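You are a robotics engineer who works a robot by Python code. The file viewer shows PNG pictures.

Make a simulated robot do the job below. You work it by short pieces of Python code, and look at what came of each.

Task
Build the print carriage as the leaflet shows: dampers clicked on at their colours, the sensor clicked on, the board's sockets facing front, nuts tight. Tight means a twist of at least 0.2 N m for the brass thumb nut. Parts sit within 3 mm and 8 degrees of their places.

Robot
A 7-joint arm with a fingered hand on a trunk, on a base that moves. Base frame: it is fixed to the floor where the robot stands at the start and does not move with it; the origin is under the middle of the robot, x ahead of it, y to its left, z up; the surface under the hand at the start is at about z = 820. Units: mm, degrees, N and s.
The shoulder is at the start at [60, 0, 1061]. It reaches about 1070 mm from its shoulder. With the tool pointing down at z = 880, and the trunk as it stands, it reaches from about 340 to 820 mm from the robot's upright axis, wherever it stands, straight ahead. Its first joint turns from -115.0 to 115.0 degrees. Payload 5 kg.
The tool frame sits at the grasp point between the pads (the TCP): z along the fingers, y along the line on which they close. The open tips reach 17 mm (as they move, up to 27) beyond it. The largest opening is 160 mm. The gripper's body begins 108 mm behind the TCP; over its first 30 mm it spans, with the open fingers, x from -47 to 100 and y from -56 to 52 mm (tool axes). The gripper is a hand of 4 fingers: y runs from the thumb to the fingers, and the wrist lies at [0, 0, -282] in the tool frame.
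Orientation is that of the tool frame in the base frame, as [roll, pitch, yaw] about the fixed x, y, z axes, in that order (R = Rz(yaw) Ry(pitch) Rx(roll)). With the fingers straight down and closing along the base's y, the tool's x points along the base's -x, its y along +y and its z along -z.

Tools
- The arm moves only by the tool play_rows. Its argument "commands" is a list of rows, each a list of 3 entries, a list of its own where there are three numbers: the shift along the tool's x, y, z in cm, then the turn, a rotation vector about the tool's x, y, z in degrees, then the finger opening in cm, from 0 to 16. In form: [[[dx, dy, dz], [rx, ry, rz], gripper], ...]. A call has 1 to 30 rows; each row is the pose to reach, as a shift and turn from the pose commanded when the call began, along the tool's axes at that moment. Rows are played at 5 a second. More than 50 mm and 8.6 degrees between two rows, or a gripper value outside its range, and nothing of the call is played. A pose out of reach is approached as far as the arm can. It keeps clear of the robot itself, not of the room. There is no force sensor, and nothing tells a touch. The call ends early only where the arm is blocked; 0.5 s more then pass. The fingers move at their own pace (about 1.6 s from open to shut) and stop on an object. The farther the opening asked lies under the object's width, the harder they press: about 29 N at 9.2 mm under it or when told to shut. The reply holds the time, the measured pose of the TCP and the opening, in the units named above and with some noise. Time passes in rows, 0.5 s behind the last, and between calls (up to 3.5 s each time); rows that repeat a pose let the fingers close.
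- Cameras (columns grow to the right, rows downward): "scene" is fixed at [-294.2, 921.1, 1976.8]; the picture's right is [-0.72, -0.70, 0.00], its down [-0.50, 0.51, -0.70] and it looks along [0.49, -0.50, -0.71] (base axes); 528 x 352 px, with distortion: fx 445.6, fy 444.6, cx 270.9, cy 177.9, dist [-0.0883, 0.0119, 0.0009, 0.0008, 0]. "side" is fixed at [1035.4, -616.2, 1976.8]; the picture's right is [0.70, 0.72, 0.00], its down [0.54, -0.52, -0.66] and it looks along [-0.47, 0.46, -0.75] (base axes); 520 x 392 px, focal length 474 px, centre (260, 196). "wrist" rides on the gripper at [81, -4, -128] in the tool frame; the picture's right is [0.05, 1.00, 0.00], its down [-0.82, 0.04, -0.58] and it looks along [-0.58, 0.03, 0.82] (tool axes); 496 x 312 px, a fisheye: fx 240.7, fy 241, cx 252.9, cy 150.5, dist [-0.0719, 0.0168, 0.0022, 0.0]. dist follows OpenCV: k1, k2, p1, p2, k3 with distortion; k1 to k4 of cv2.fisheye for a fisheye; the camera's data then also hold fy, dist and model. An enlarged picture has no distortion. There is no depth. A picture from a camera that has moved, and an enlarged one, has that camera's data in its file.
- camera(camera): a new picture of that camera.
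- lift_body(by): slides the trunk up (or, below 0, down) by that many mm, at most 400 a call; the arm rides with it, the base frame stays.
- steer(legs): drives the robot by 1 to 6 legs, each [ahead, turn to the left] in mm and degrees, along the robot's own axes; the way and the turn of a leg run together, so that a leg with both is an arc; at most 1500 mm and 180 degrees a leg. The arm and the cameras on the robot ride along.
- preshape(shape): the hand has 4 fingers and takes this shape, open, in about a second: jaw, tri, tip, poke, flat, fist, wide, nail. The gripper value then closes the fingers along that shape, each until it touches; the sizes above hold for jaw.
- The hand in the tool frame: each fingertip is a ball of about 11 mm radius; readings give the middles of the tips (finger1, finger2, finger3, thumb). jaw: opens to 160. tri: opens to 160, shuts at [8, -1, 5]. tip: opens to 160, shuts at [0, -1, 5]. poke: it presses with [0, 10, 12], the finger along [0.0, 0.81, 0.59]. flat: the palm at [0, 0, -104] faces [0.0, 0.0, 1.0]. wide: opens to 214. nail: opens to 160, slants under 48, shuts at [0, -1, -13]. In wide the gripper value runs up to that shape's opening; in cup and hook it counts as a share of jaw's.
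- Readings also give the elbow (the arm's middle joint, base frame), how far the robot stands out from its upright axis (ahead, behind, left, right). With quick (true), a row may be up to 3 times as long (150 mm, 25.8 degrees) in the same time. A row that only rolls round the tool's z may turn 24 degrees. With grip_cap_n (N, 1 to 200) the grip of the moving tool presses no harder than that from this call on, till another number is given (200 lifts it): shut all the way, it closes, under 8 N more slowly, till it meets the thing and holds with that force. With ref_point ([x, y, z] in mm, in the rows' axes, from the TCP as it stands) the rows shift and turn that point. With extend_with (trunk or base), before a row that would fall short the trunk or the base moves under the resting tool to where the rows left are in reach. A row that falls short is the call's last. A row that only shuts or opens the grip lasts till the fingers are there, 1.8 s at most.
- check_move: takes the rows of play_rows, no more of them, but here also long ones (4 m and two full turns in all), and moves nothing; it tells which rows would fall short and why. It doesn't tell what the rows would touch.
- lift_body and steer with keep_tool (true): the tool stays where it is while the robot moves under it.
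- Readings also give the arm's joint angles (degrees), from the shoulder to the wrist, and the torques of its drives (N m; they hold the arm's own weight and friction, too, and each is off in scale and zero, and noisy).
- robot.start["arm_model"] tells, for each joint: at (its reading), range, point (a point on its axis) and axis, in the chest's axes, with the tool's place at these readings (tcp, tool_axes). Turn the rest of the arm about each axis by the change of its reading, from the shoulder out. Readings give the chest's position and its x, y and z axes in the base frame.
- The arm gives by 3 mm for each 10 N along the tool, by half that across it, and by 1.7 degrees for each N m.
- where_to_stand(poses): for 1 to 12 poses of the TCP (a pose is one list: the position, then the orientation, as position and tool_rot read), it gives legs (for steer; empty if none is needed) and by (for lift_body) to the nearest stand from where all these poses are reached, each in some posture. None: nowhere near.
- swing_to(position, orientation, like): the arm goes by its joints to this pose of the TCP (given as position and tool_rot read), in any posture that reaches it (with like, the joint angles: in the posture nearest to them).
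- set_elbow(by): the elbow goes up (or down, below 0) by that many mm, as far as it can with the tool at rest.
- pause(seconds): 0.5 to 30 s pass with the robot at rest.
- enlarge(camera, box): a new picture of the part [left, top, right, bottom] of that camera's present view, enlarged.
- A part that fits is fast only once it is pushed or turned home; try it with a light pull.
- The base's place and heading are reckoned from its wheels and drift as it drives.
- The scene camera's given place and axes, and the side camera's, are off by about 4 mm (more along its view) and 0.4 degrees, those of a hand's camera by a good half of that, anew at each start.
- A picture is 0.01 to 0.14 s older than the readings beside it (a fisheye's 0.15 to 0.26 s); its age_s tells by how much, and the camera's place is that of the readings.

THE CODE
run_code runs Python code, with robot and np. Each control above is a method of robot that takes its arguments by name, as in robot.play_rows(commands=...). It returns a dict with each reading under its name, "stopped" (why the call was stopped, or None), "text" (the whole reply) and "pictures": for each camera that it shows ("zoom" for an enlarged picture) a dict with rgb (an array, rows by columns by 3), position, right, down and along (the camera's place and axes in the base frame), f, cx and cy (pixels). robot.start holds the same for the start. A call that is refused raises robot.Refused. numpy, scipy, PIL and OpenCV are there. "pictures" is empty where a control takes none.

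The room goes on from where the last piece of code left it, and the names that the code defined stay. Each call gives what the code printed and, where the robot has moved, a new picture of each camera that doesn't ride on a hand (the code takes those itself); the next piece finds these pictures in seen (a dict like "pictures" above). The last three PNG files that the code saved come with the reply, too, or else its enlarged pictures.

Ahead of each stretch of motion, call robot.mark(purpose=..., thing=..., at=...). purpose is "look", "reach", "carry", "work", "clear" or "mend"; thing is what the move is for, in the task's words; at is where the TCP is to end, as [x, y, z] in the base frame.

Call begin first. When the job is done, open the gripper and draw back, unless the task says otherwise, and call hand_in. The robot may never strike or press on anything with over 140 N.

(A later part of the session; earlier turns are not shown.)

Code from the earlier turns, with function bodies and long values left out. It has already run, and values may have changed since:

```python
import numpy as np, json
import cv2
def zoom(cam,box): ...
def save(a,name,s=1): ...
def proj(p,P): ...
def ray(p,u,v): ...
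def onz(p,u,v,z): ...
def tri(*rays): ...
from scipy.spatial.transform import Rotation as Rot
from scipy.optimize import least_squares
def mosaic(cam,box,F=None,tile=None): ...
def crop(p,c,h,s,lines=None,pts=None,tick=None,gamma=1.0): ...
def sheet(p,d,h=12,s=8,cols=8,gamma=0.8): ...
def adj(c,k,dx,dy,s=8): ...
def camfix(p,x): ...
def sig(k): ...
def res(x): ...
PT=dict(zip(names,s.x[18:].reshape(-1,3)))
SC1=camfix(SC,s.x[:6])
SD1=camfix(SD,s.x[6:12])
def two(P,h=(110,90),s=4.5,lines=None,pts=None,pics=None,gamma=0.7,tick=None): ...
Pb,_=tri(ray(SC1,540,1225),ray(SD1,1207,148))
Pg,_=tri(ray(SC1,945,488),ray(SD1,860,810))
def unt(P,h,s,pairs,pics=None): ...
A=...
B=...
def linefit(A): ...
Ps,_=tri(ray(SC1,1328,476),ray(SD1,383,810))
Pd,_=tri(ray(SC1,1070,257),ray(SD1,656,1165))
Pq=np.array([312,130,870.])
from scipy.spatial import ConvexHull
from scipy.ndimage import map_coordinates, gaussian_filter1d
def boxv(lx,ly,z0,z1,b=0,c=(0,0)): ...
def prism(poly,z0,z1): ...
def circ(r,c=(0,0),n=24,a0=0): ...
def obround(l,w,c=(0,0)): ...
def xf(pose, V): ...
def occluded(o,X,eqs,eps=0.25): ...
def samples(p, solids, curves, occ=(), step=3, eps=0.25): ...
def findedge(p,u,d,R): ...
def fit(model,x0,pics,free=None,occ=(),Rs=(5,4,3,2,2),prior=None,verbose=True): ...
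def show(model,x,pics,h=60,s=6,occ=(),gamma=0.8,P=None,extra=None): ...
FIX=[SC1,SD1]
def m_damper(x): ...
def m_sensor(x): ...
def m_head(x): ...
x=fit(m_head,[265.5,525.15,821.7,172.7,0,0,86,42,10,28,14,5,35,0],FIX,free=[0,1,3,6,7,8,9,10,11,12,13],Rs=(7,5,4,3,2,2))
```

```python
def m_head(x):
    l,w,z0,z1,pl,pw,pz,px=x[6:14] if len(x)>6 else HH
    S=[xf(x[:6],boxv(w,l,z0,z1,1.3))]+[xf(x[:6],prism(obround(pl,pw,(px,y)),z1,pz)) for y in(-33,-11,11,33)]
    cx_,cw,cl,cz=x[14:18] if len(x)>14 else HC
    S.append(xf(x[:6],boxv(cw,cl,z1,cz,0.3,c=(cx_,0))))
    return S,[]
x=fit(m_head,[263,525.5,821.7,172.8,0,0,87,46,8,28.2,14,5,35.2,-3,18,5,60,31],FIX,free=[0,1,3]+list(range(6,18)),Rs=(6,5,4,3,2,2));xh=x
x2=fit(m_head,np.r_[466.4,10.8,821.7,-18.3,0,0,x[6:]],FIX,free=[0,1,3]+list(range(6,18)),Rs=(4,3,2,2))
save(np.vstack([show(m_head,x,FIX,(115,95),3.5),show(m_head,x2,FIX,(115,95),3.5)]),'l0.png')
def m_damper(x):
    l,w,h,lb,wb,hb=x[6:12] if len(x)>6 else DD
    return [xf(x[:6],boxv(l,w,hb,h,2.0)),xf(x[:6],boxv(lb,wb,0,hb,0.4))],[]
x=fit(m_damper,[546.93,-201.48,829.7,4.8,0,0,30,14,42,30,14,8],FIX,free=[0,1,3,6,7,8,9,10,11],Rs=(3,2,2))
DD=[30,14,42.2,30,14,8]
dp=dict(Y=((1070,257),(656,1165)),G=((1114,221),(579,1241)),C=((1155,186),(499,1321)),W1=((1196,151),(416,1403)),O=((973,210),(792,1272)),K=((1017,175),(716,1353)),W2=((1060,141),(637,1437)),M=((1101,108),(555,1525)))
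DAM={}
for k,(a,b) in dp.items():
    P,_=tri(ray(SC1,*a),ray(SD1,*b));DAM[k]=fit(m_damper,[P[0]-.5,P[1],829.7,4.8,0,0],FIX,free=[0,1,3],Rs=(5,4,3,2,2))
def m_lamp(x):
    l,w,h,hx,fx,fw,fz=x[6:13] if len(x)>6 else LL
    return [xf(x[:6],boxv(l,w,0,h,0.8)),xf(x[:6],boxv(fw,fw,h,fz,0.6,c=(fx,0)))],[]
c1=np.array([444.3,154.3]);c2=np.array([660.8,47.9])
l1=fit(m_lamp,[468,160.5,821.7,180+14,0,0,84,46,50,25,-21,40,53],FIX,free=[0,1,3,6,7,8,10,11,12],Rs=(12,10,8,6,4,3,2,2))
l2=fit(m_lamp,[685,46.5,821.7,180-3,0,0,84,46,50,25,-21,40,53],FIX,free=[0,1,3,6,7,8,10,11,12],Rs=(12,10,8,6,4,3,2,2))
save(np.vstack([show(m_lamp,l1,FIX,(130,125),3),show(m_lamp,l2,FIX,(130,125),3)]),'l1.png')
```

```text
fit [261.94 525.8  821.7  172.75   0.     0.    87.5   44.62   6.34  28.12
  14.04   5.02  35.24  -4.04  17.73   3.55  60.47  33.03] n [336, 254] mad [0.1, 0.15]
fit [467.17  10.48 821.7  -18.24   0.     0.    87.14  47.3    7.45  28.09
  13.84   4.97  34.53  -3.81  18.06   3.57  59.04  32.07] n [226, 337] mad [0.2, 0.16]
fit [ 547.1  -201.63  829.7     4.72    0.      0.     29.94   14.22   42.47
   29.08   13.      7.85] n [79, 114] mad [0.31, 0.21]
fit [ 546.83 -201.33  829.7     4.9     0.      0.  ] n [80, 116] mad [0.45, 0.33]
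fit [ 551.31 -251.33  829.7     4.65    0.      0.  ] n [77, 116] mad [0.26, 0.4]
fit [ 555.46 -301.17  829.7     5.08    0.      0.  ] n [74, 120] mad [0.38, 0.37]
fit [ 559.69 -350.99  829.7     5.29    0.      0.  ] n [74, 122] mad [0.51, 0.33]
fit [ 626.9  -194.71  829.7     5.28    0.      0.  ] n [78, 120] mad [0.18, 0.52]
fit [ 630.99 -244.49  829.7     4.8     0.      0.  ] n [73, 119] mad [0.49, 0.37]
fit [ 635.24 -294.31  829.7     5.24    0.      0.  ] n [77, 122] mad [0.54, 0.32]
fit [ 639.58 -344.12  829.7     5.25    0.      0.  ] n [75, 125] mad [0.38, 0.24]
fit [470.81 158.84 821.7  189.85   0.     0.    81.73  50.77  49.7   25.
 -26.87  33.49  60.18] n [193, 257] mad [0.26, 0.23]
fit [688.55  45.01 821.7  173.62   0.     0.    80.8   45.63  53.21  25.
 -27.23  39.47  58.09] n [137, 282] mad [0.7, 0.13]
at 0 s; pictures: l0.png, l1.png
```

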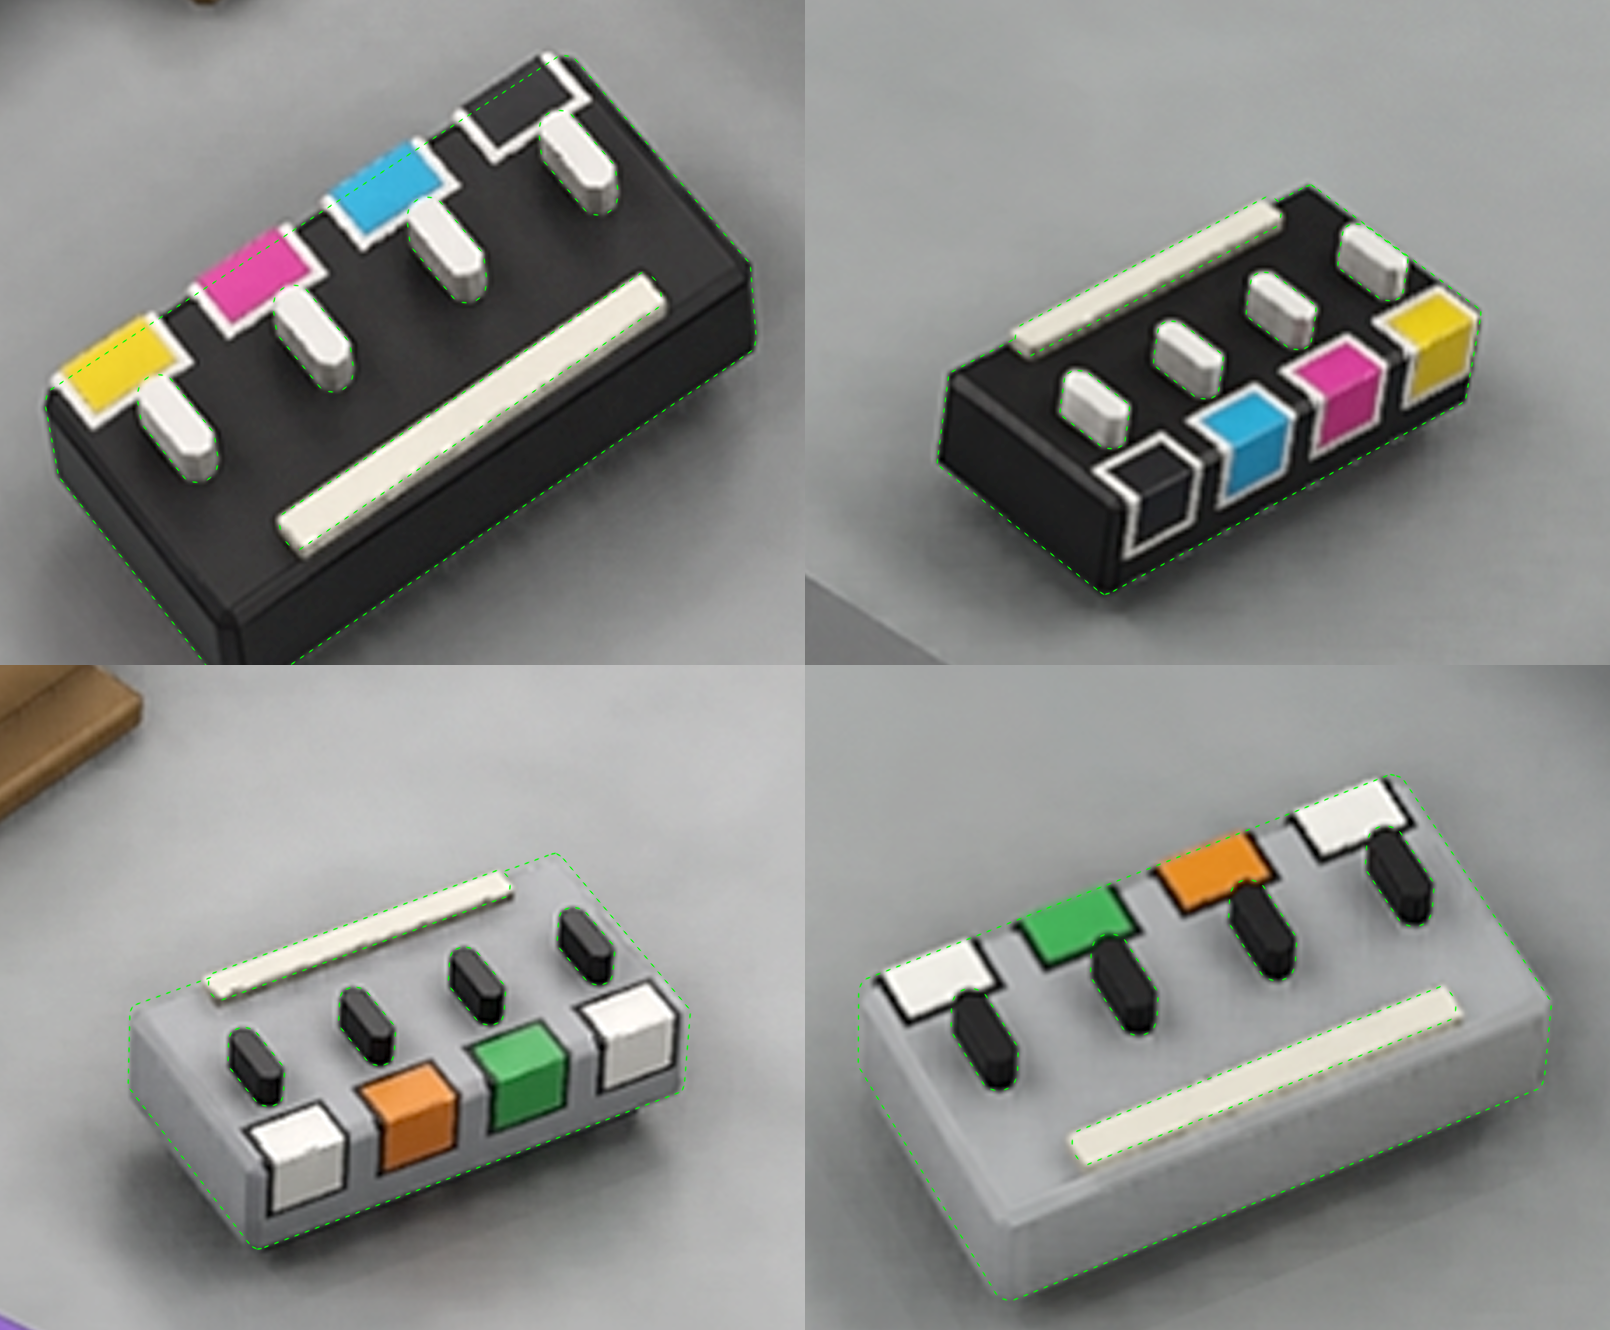

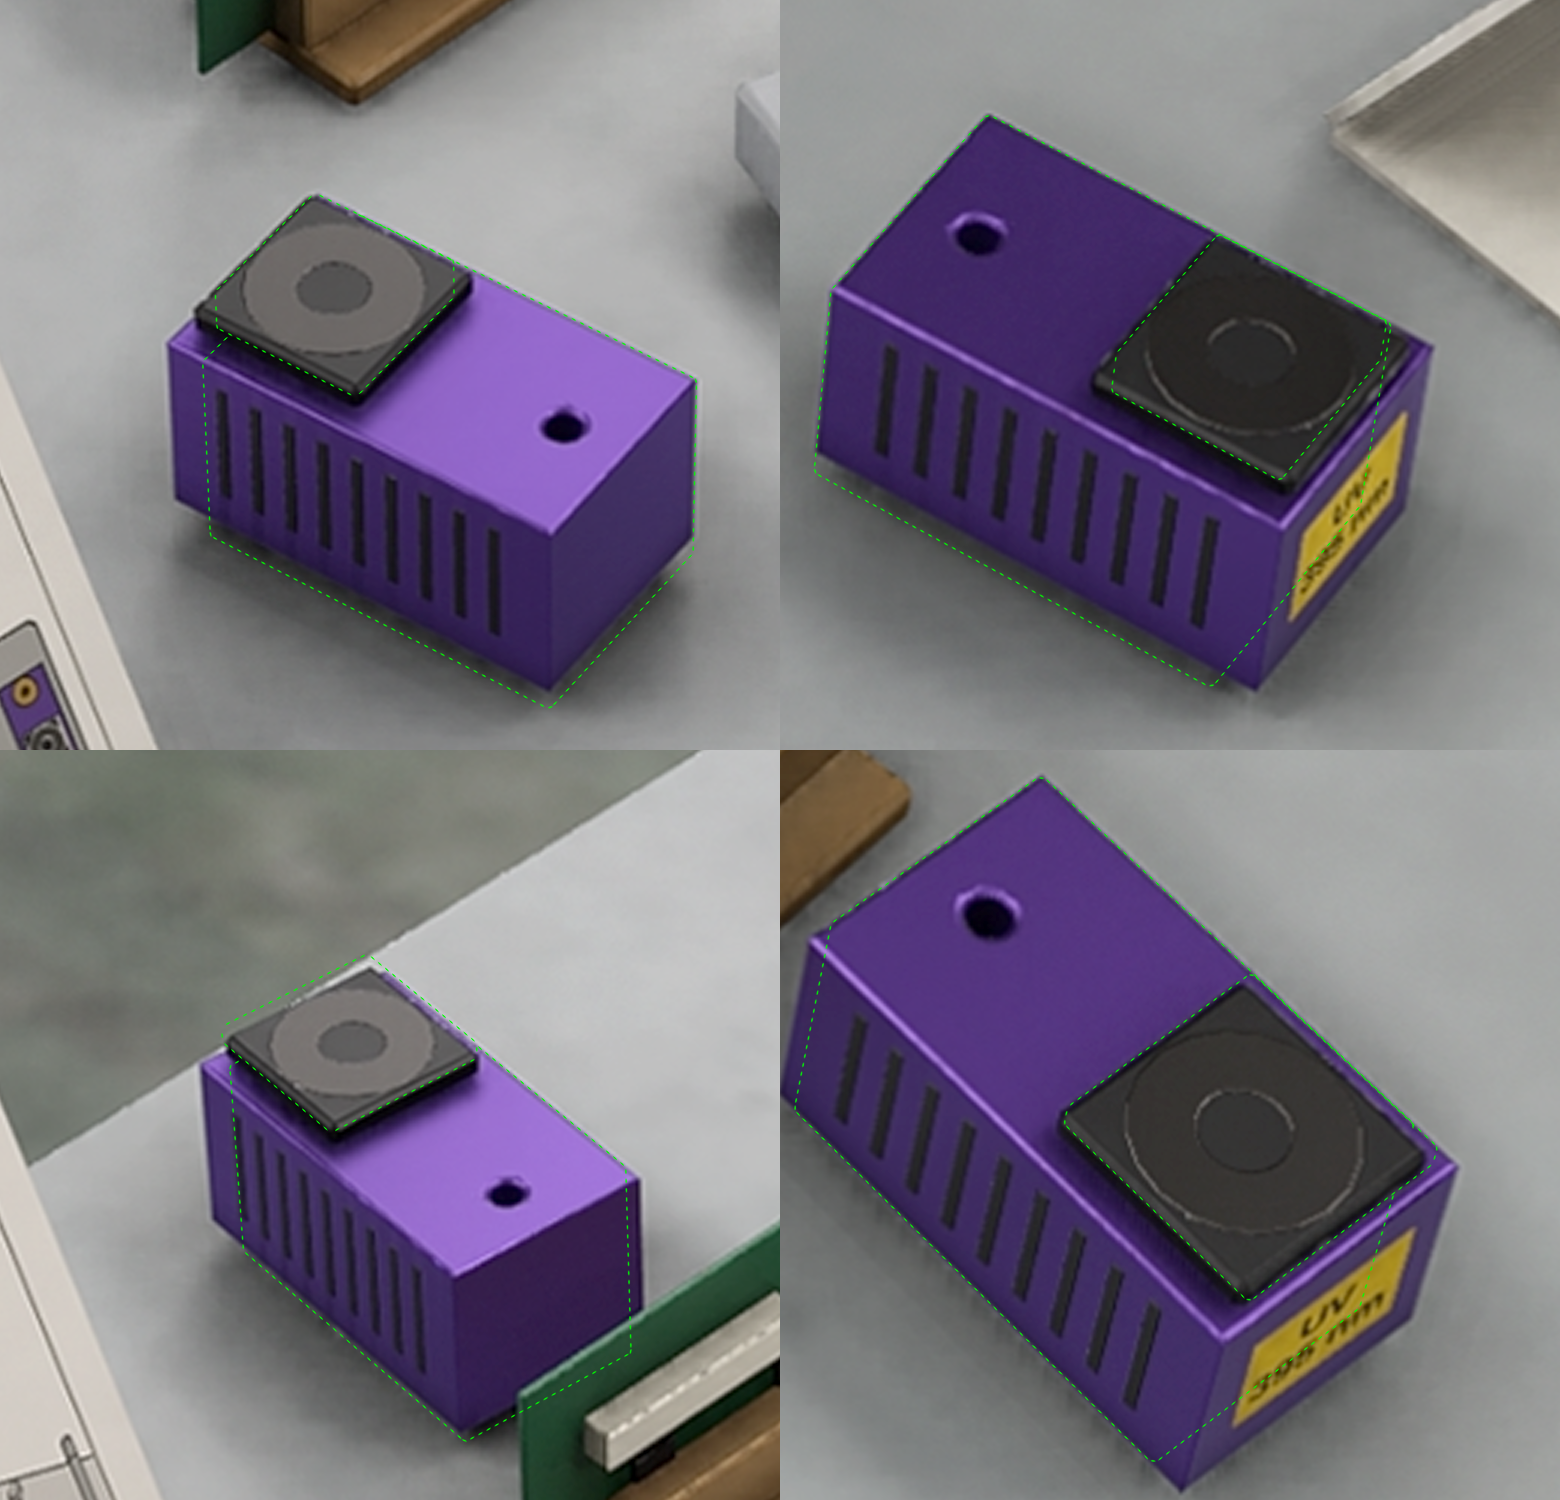

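```python
HH=[88,46,8,28.1,14,5,35,-4];HC=[17.3,5,60,31]
HB=fit(m_head,[261.94,525.8,821.7,172.75,0,0],FIX,free=[0,1,3],Rs=(3,2,2))
HG=fit(m_head,[467.17,10.48,821.7,-18.24,0,0],FIX,free=[0,1,3],Rs=(3,2,2))
def m_lamp(x):
    l,w,h,z0,fx,fw,fz=x[6:13] if len(x)>6 else LL
    return [xf(x[:6],boxv(l,w,z0,h,0.8)),xf(x[:6],boxv(fw,fw,h,fz,0.6,c=(fx,0)))],[]
l1=fit(m_lamp,[476,159.8,821.7,189.85,0,0,92,50,50,5,-24,40,55],FIX,free=[0,1,3,6,7,8,9,10,11,12],Rs=(8,6,4,3,2,2))
l2=fit(m_lamp,np.r_[692.5,44.5,821.7,173.6,0,0,l1[6:]],FIX,free=[0,1,3,6,7,8,9,10,11,12],Rs=(8,6,4,3,2,2))
save(np.vstack([show(m_lamp,l1,FIX,(130,125),2.5),show(m_lamp,l2,FIX,(130,125),2.5)]),'l0.png')
def m_bar(x):
    l,w,t,c=x[6:10] if len(x)>6 else BB
    poly=[(sx*(w/2-a),sy*(l/2-b)) for sx in(-1,1) for sy in(-1,1) for a,b in((c,0),(0,c))]
    return [xf(x[:6],prism(poly,-t,0))],[]
xb=fit(m_bar,[368.8,571.65,840.8,0.05,0,0,256,22,8,4],FIX,free=[0,1,3,6,7,8,9],Rs=(8,6,4,3,2,2))
save(show(m_bar,xb,FIX,(230,190),2),'l1.png')
def m_board(x):
    l,h,t=x[6:9] if len(x)>6 else BD
    return [xf(x[:6],boxv(t,l,-h,0))],[]
xbd=fit(m_board,[596.85,24.65,890.5,-0.25,0,0,160,64,2],FIX,free=[0,1,2,3,4,5,6,7,8],Rs=(6,4,3,2,2))
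save(show(m_board,xbd,FIX,(140,150),3),'l2.png')
def m_cyl(x):
    r,h=x[6:8]
    return [xf(x[:6],prism(circ(r),-h,0))],[]
for k in['sp1','sp2']: fit(m_cyl,np.r_[PT[k],0,0,0,8,66],FIX,free=[0,1,2,6,7],Rs=(4,3,2,2))
for k in['nutA','nutB','nutC','nutD']: fit(m_cyl,np.r_[PT[k],0,0,0,12,9],FIX,free=[0,1,2,6,7],Rs=(4,3,2,2))
```

```text
fit [261.94 525.84 821.7  172.85   0.     0.  ] n [340, 271] mad [0.34, 0.58]
fit [467.35  10.35 821.7  -18.25   0.     0.  ] n [235, 343] mad [0.67, 0.69]
fit [474.93 159.6  821.7  189.77   0.     0.    90.14  50.58  49.76   5.15
 -23.87  40.44  55.7 ] n [229, 294] mad [0.18, 0.11]
fit [691.66  44.51 821.7  173.59   0.     0.    90.21  50.53  49.37   5.03
 -24.57  41.11  57.06] n [159, 324] mad [0.21, 0.13]
fit [3.6888e+02 5.7175e+02 8.4080e+02 2.0000e-02 0.0000e+00 0.0000e+00
 2.5572e+02 1.7300e+01 8.1200e+00 2.7200e+00] n [367, 234] mad [0.07, 0.09]
fit [ 5.9688e+02  2.4590e+01  8.9008e+02 -2.4000e-01  2.8000e-01 -7.4000e-01
  1.5900e+02  6.7740e+01  1.7000e+00] n [168, 231] mad [0.29, 0.06]
fit [ 416.27 -151.93  895.56    0.      0.      0.      7.85   65.15] n [76, 76] mad [0.07, 0.08]
fit [ 416.03 -221.89  895.5     0.      0.      0.      7.84   65.12] n [76, 76] mad [0.05, 0.07]
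fit [ 357.9  -160.34  844.4     0.      0.      0.     12.52    9.35] n [30, 43] mad [0.33, 0.31]
fit [ 378.33 -253.95  844.15    0.      0.      0.     12.71    8.76] n [30, 47] mad [0.23, 0.31]
fit [ 385.   -301.08  843.87    0.      0.      0.     12.82    8.37] n [30, 54] mad [0.24, 0.29]
fit [ 321.66 -282.99  844.07    0.      0.      0.     12.75    8.62] n [30, 48] mad [0.26, 0.26]
at 0 s; pictures: l0.png, l1.png, l2.png
```

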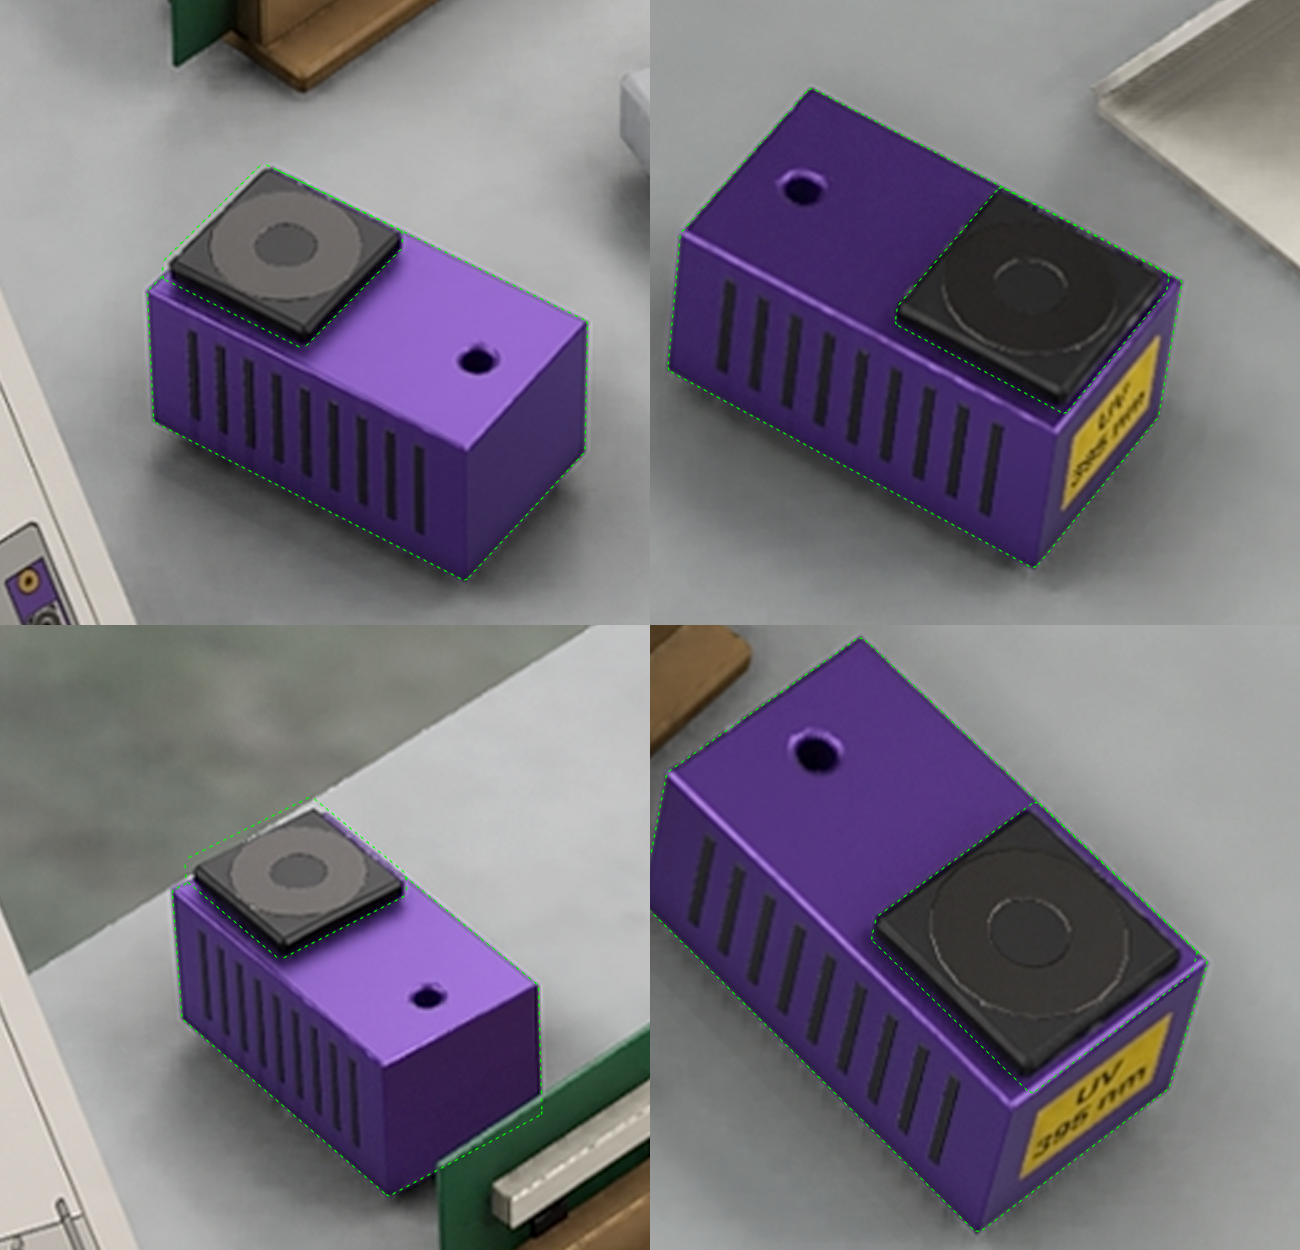

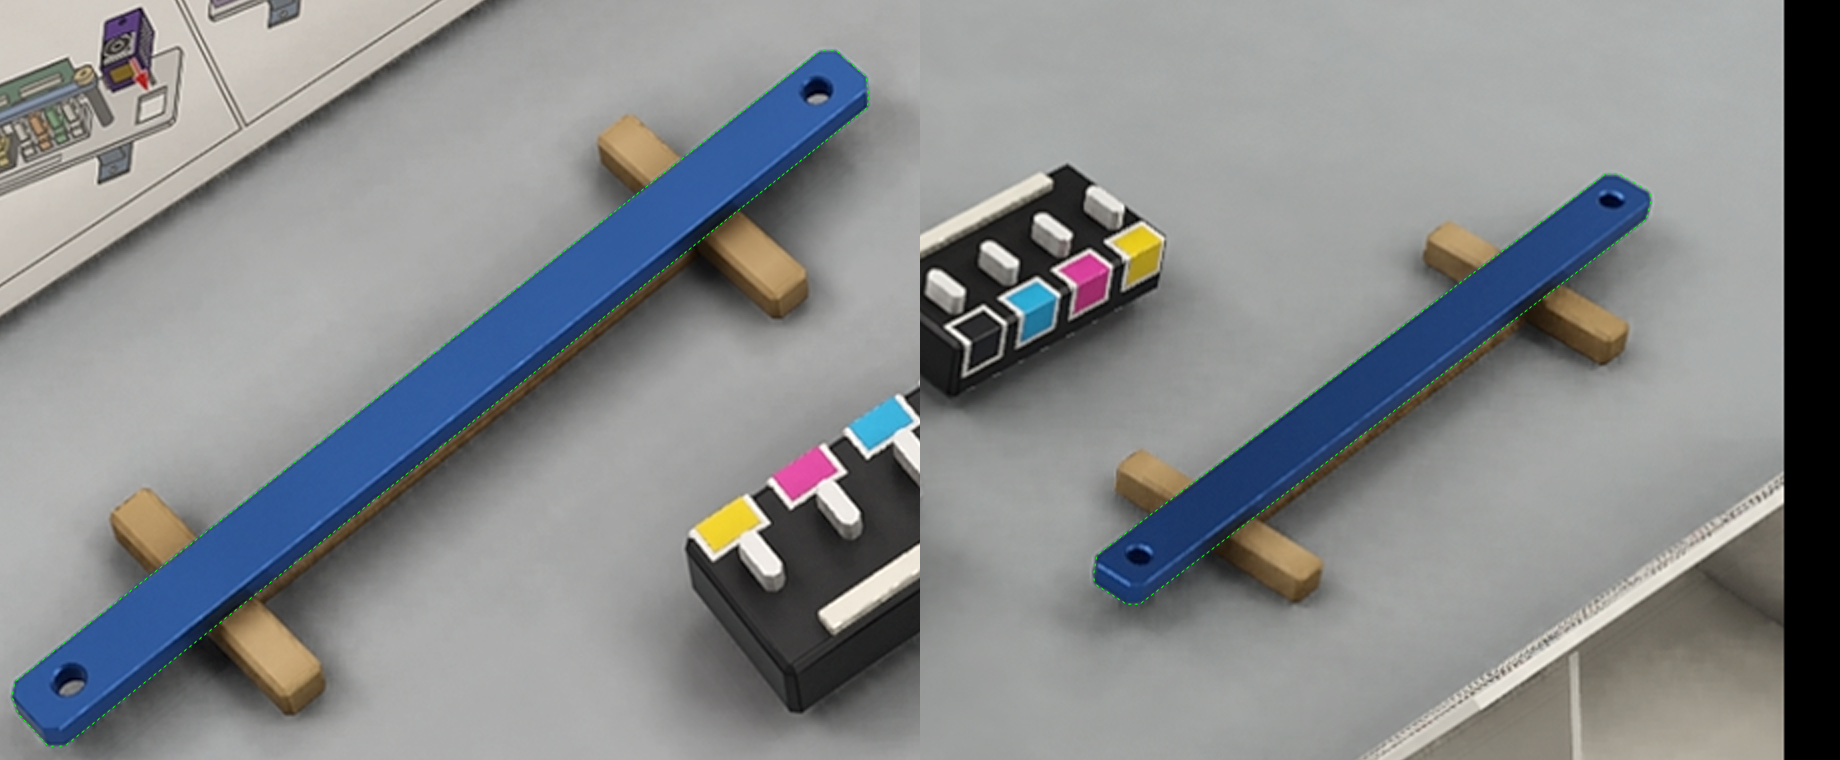

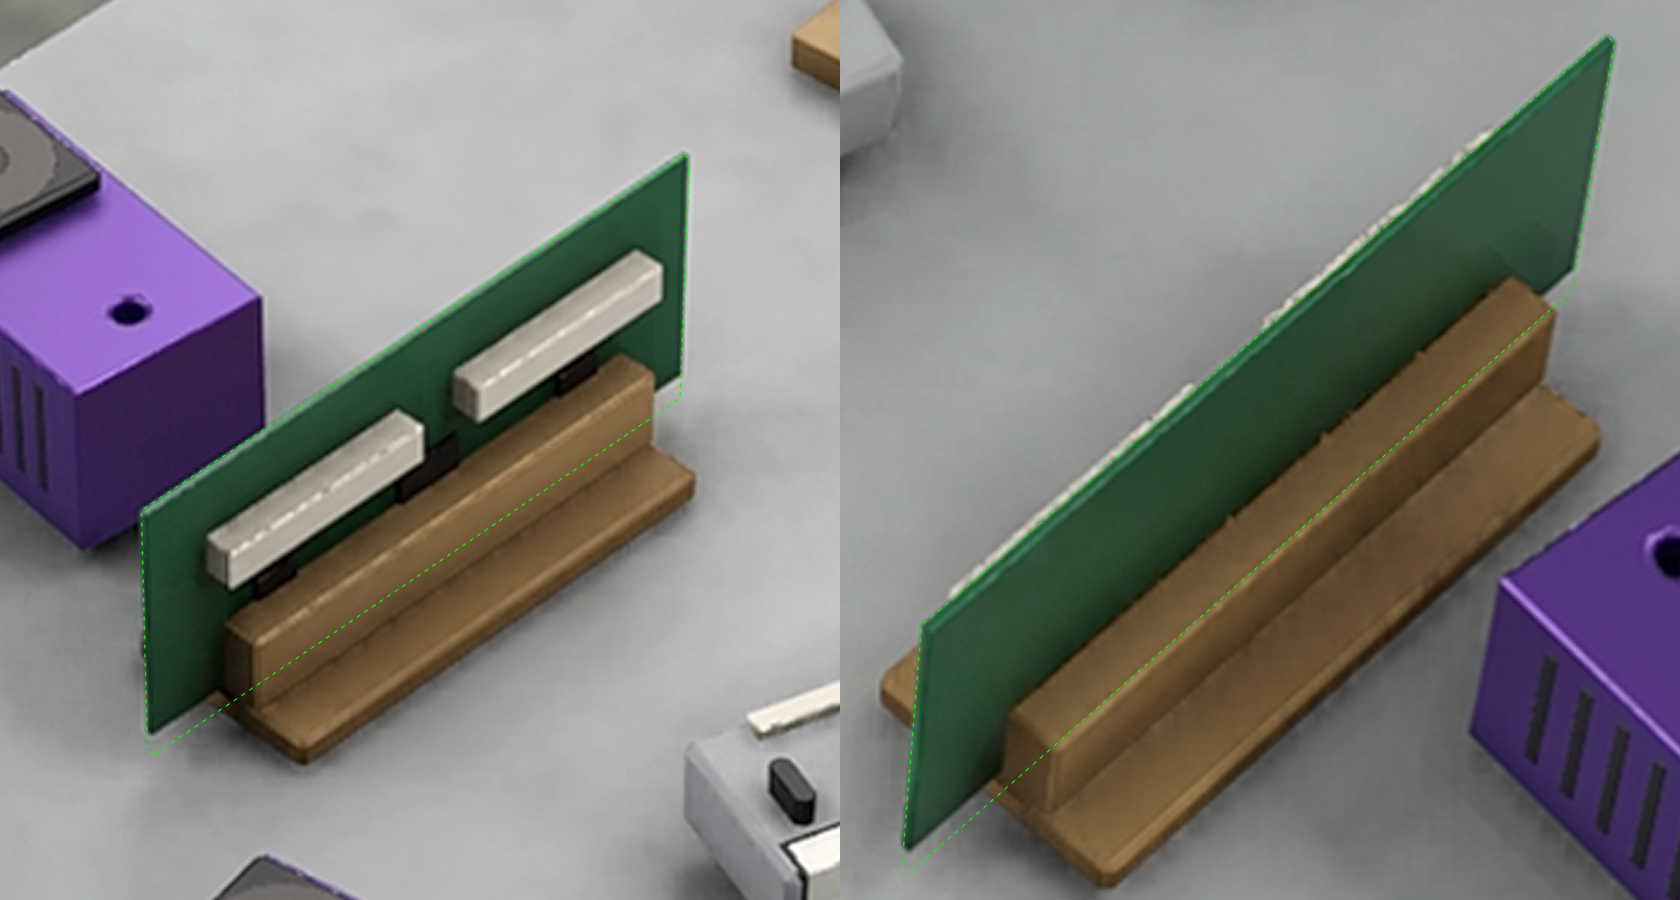

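```python
np.set_printoptions(suppress=True,linewidth=200)
LL=[90.1,50.5,49.7,5.1,-24,40,55.5];BB=[255.7,17.3,8.1,2.7];BD=[159,62,1.7];SS=[23.8,21.8,22.6,24,21.8,10.3,9.9]
XC,YC,ZP=225.5,209.4,859.7
def m_peg(x): return [xf(x[:6],prism(obround(x[6],x[7]),0,x[8]))],[]
Pp,_=tri(ray(SC1,1073,667),ray(SD1,739,522));print(Pp)
xp=fit(m_peg,[Pp[0],Pp[1],ZP,0,0,0,14,5,7],FIX,free=[0,1,2,6,7,8],Rs=(4,3,2,2))
A=unt(Pq,(70,56),6.5,[((453,231),(1360,91)),((494,257),(1326,112)),((560,298),(1292,42)),((597,328),(1258,17)),((548,160),(1291,203)),((686,256),(1160,97))])
def m_guides(x):
    gx,yc,hy,a,b,c,h,s=x
    S=[]
    for sg in(-1,1):
        S.append(boxv(a,b,ZP,ZP+h,0.6,c=(gx,yc+sg*(hy+b/2))))
        for sx in(-1,1): S.append(boxv((a-s)/2,c,ZP,ZP+h,0.3,c=(gx+sx*(a+s)/4,yc+sg*(hy-c/2))))
    return S,[]
xg=fit(m_guides,[310,YC,80,17,5,8,36,3],FIX,Rs=(6,4,3,2,2))
save(np.vstack([show(m_guides,xg,FIX,50,7,P=[310,YC+s*80,878],gamma=1) for s in(-1,1)]),'l0.png')
def rect(x0,x1,y0,y1,z): return np.array([[x0,y0,z],[x1,y0,z],[x1,y1,z],[x0,y1,z],[x0,y0,z]])
# top-down views of the plate at its top plane
def ortho(p,x0,x1,y0,y1,z,s):
    xs=np.arange(x1,x0,-1/s)-.5/s;ys=np.arange(y1,y0,-1/s)-.5/s
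    G=np.stack(list(np.meshgrid(xs,ys,indexing='ij'))+[np.full((len(xs),len(ys)),z)],-1)
    u=(proj(p,G)-.5).astype(np.float32)
    a=np.ascontiguousarray(cv2.remap(p['rgb'],u[...,0],u[...,1],cv2.INTER_CUBIC))
    st=10 if s<10 else 5
    for x in range(int(np.ceil(x0/st)*st),int(x1),st): cv2.line(a,(0,int((x1-x)*s)),(6,int((x1-x)*s)),(255,0,0));cv2.putText(a,str(x),(8,int((x1-x)*s)+4),0,0.35,(255,0,0),1,cv2.LINE_AA)
    for y in range(int(np.ceil(y0/st)*st),int(y1),st): cv2.line(a,(int((y1-y)*s),0),(int((y1-y)*s),6),(255,0,0));cv2.putText(a,str(y),(int((y1-y)*s)-10,17),0,0.35,(255,0,0),1,cv2.LINE_AA)
    return a
save(np.vstack([ortho(p,170,340,-10,430,ZP,4) for p in FIX]),'l1.png')
z=zoom('scene',[228,192,252,212]);z2=zoom('scene',[135,205,165,228])
save(np.hstack([cv2.resize(z['rgb'],(800,536)),cv2.resize(z2['rgb'],(800,536))]),'l2.png')
```

```text
[301.49358527  87.65272997 863.07422587]
fit [301.54  87.34 858.58   0.     0.     0.    13.78   4.99   7.18] n [20, 21] mad [0.07, 0.09]
[307.3 135.7 895.1] [1.7, 1.7]
[304.8 133.7 892.3] [1.3, 1.3]
[297.6 135.4 894.1] [0.2, 0.2]
[293.4 135.6 893.8] [0.1, 0.1]
[309.5 123.4 892.7] [0.0, 0.0]
[293.8 123.8 893.1] [0.0, 0.0]
fit [309.6  209.39  80.45  19.45   5.42   6.48  33.94   0.2 ] n [103, 109] mad [0.3, 0.3]
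at 0 s; pictures: l0.png, l1.png, l2.png
```

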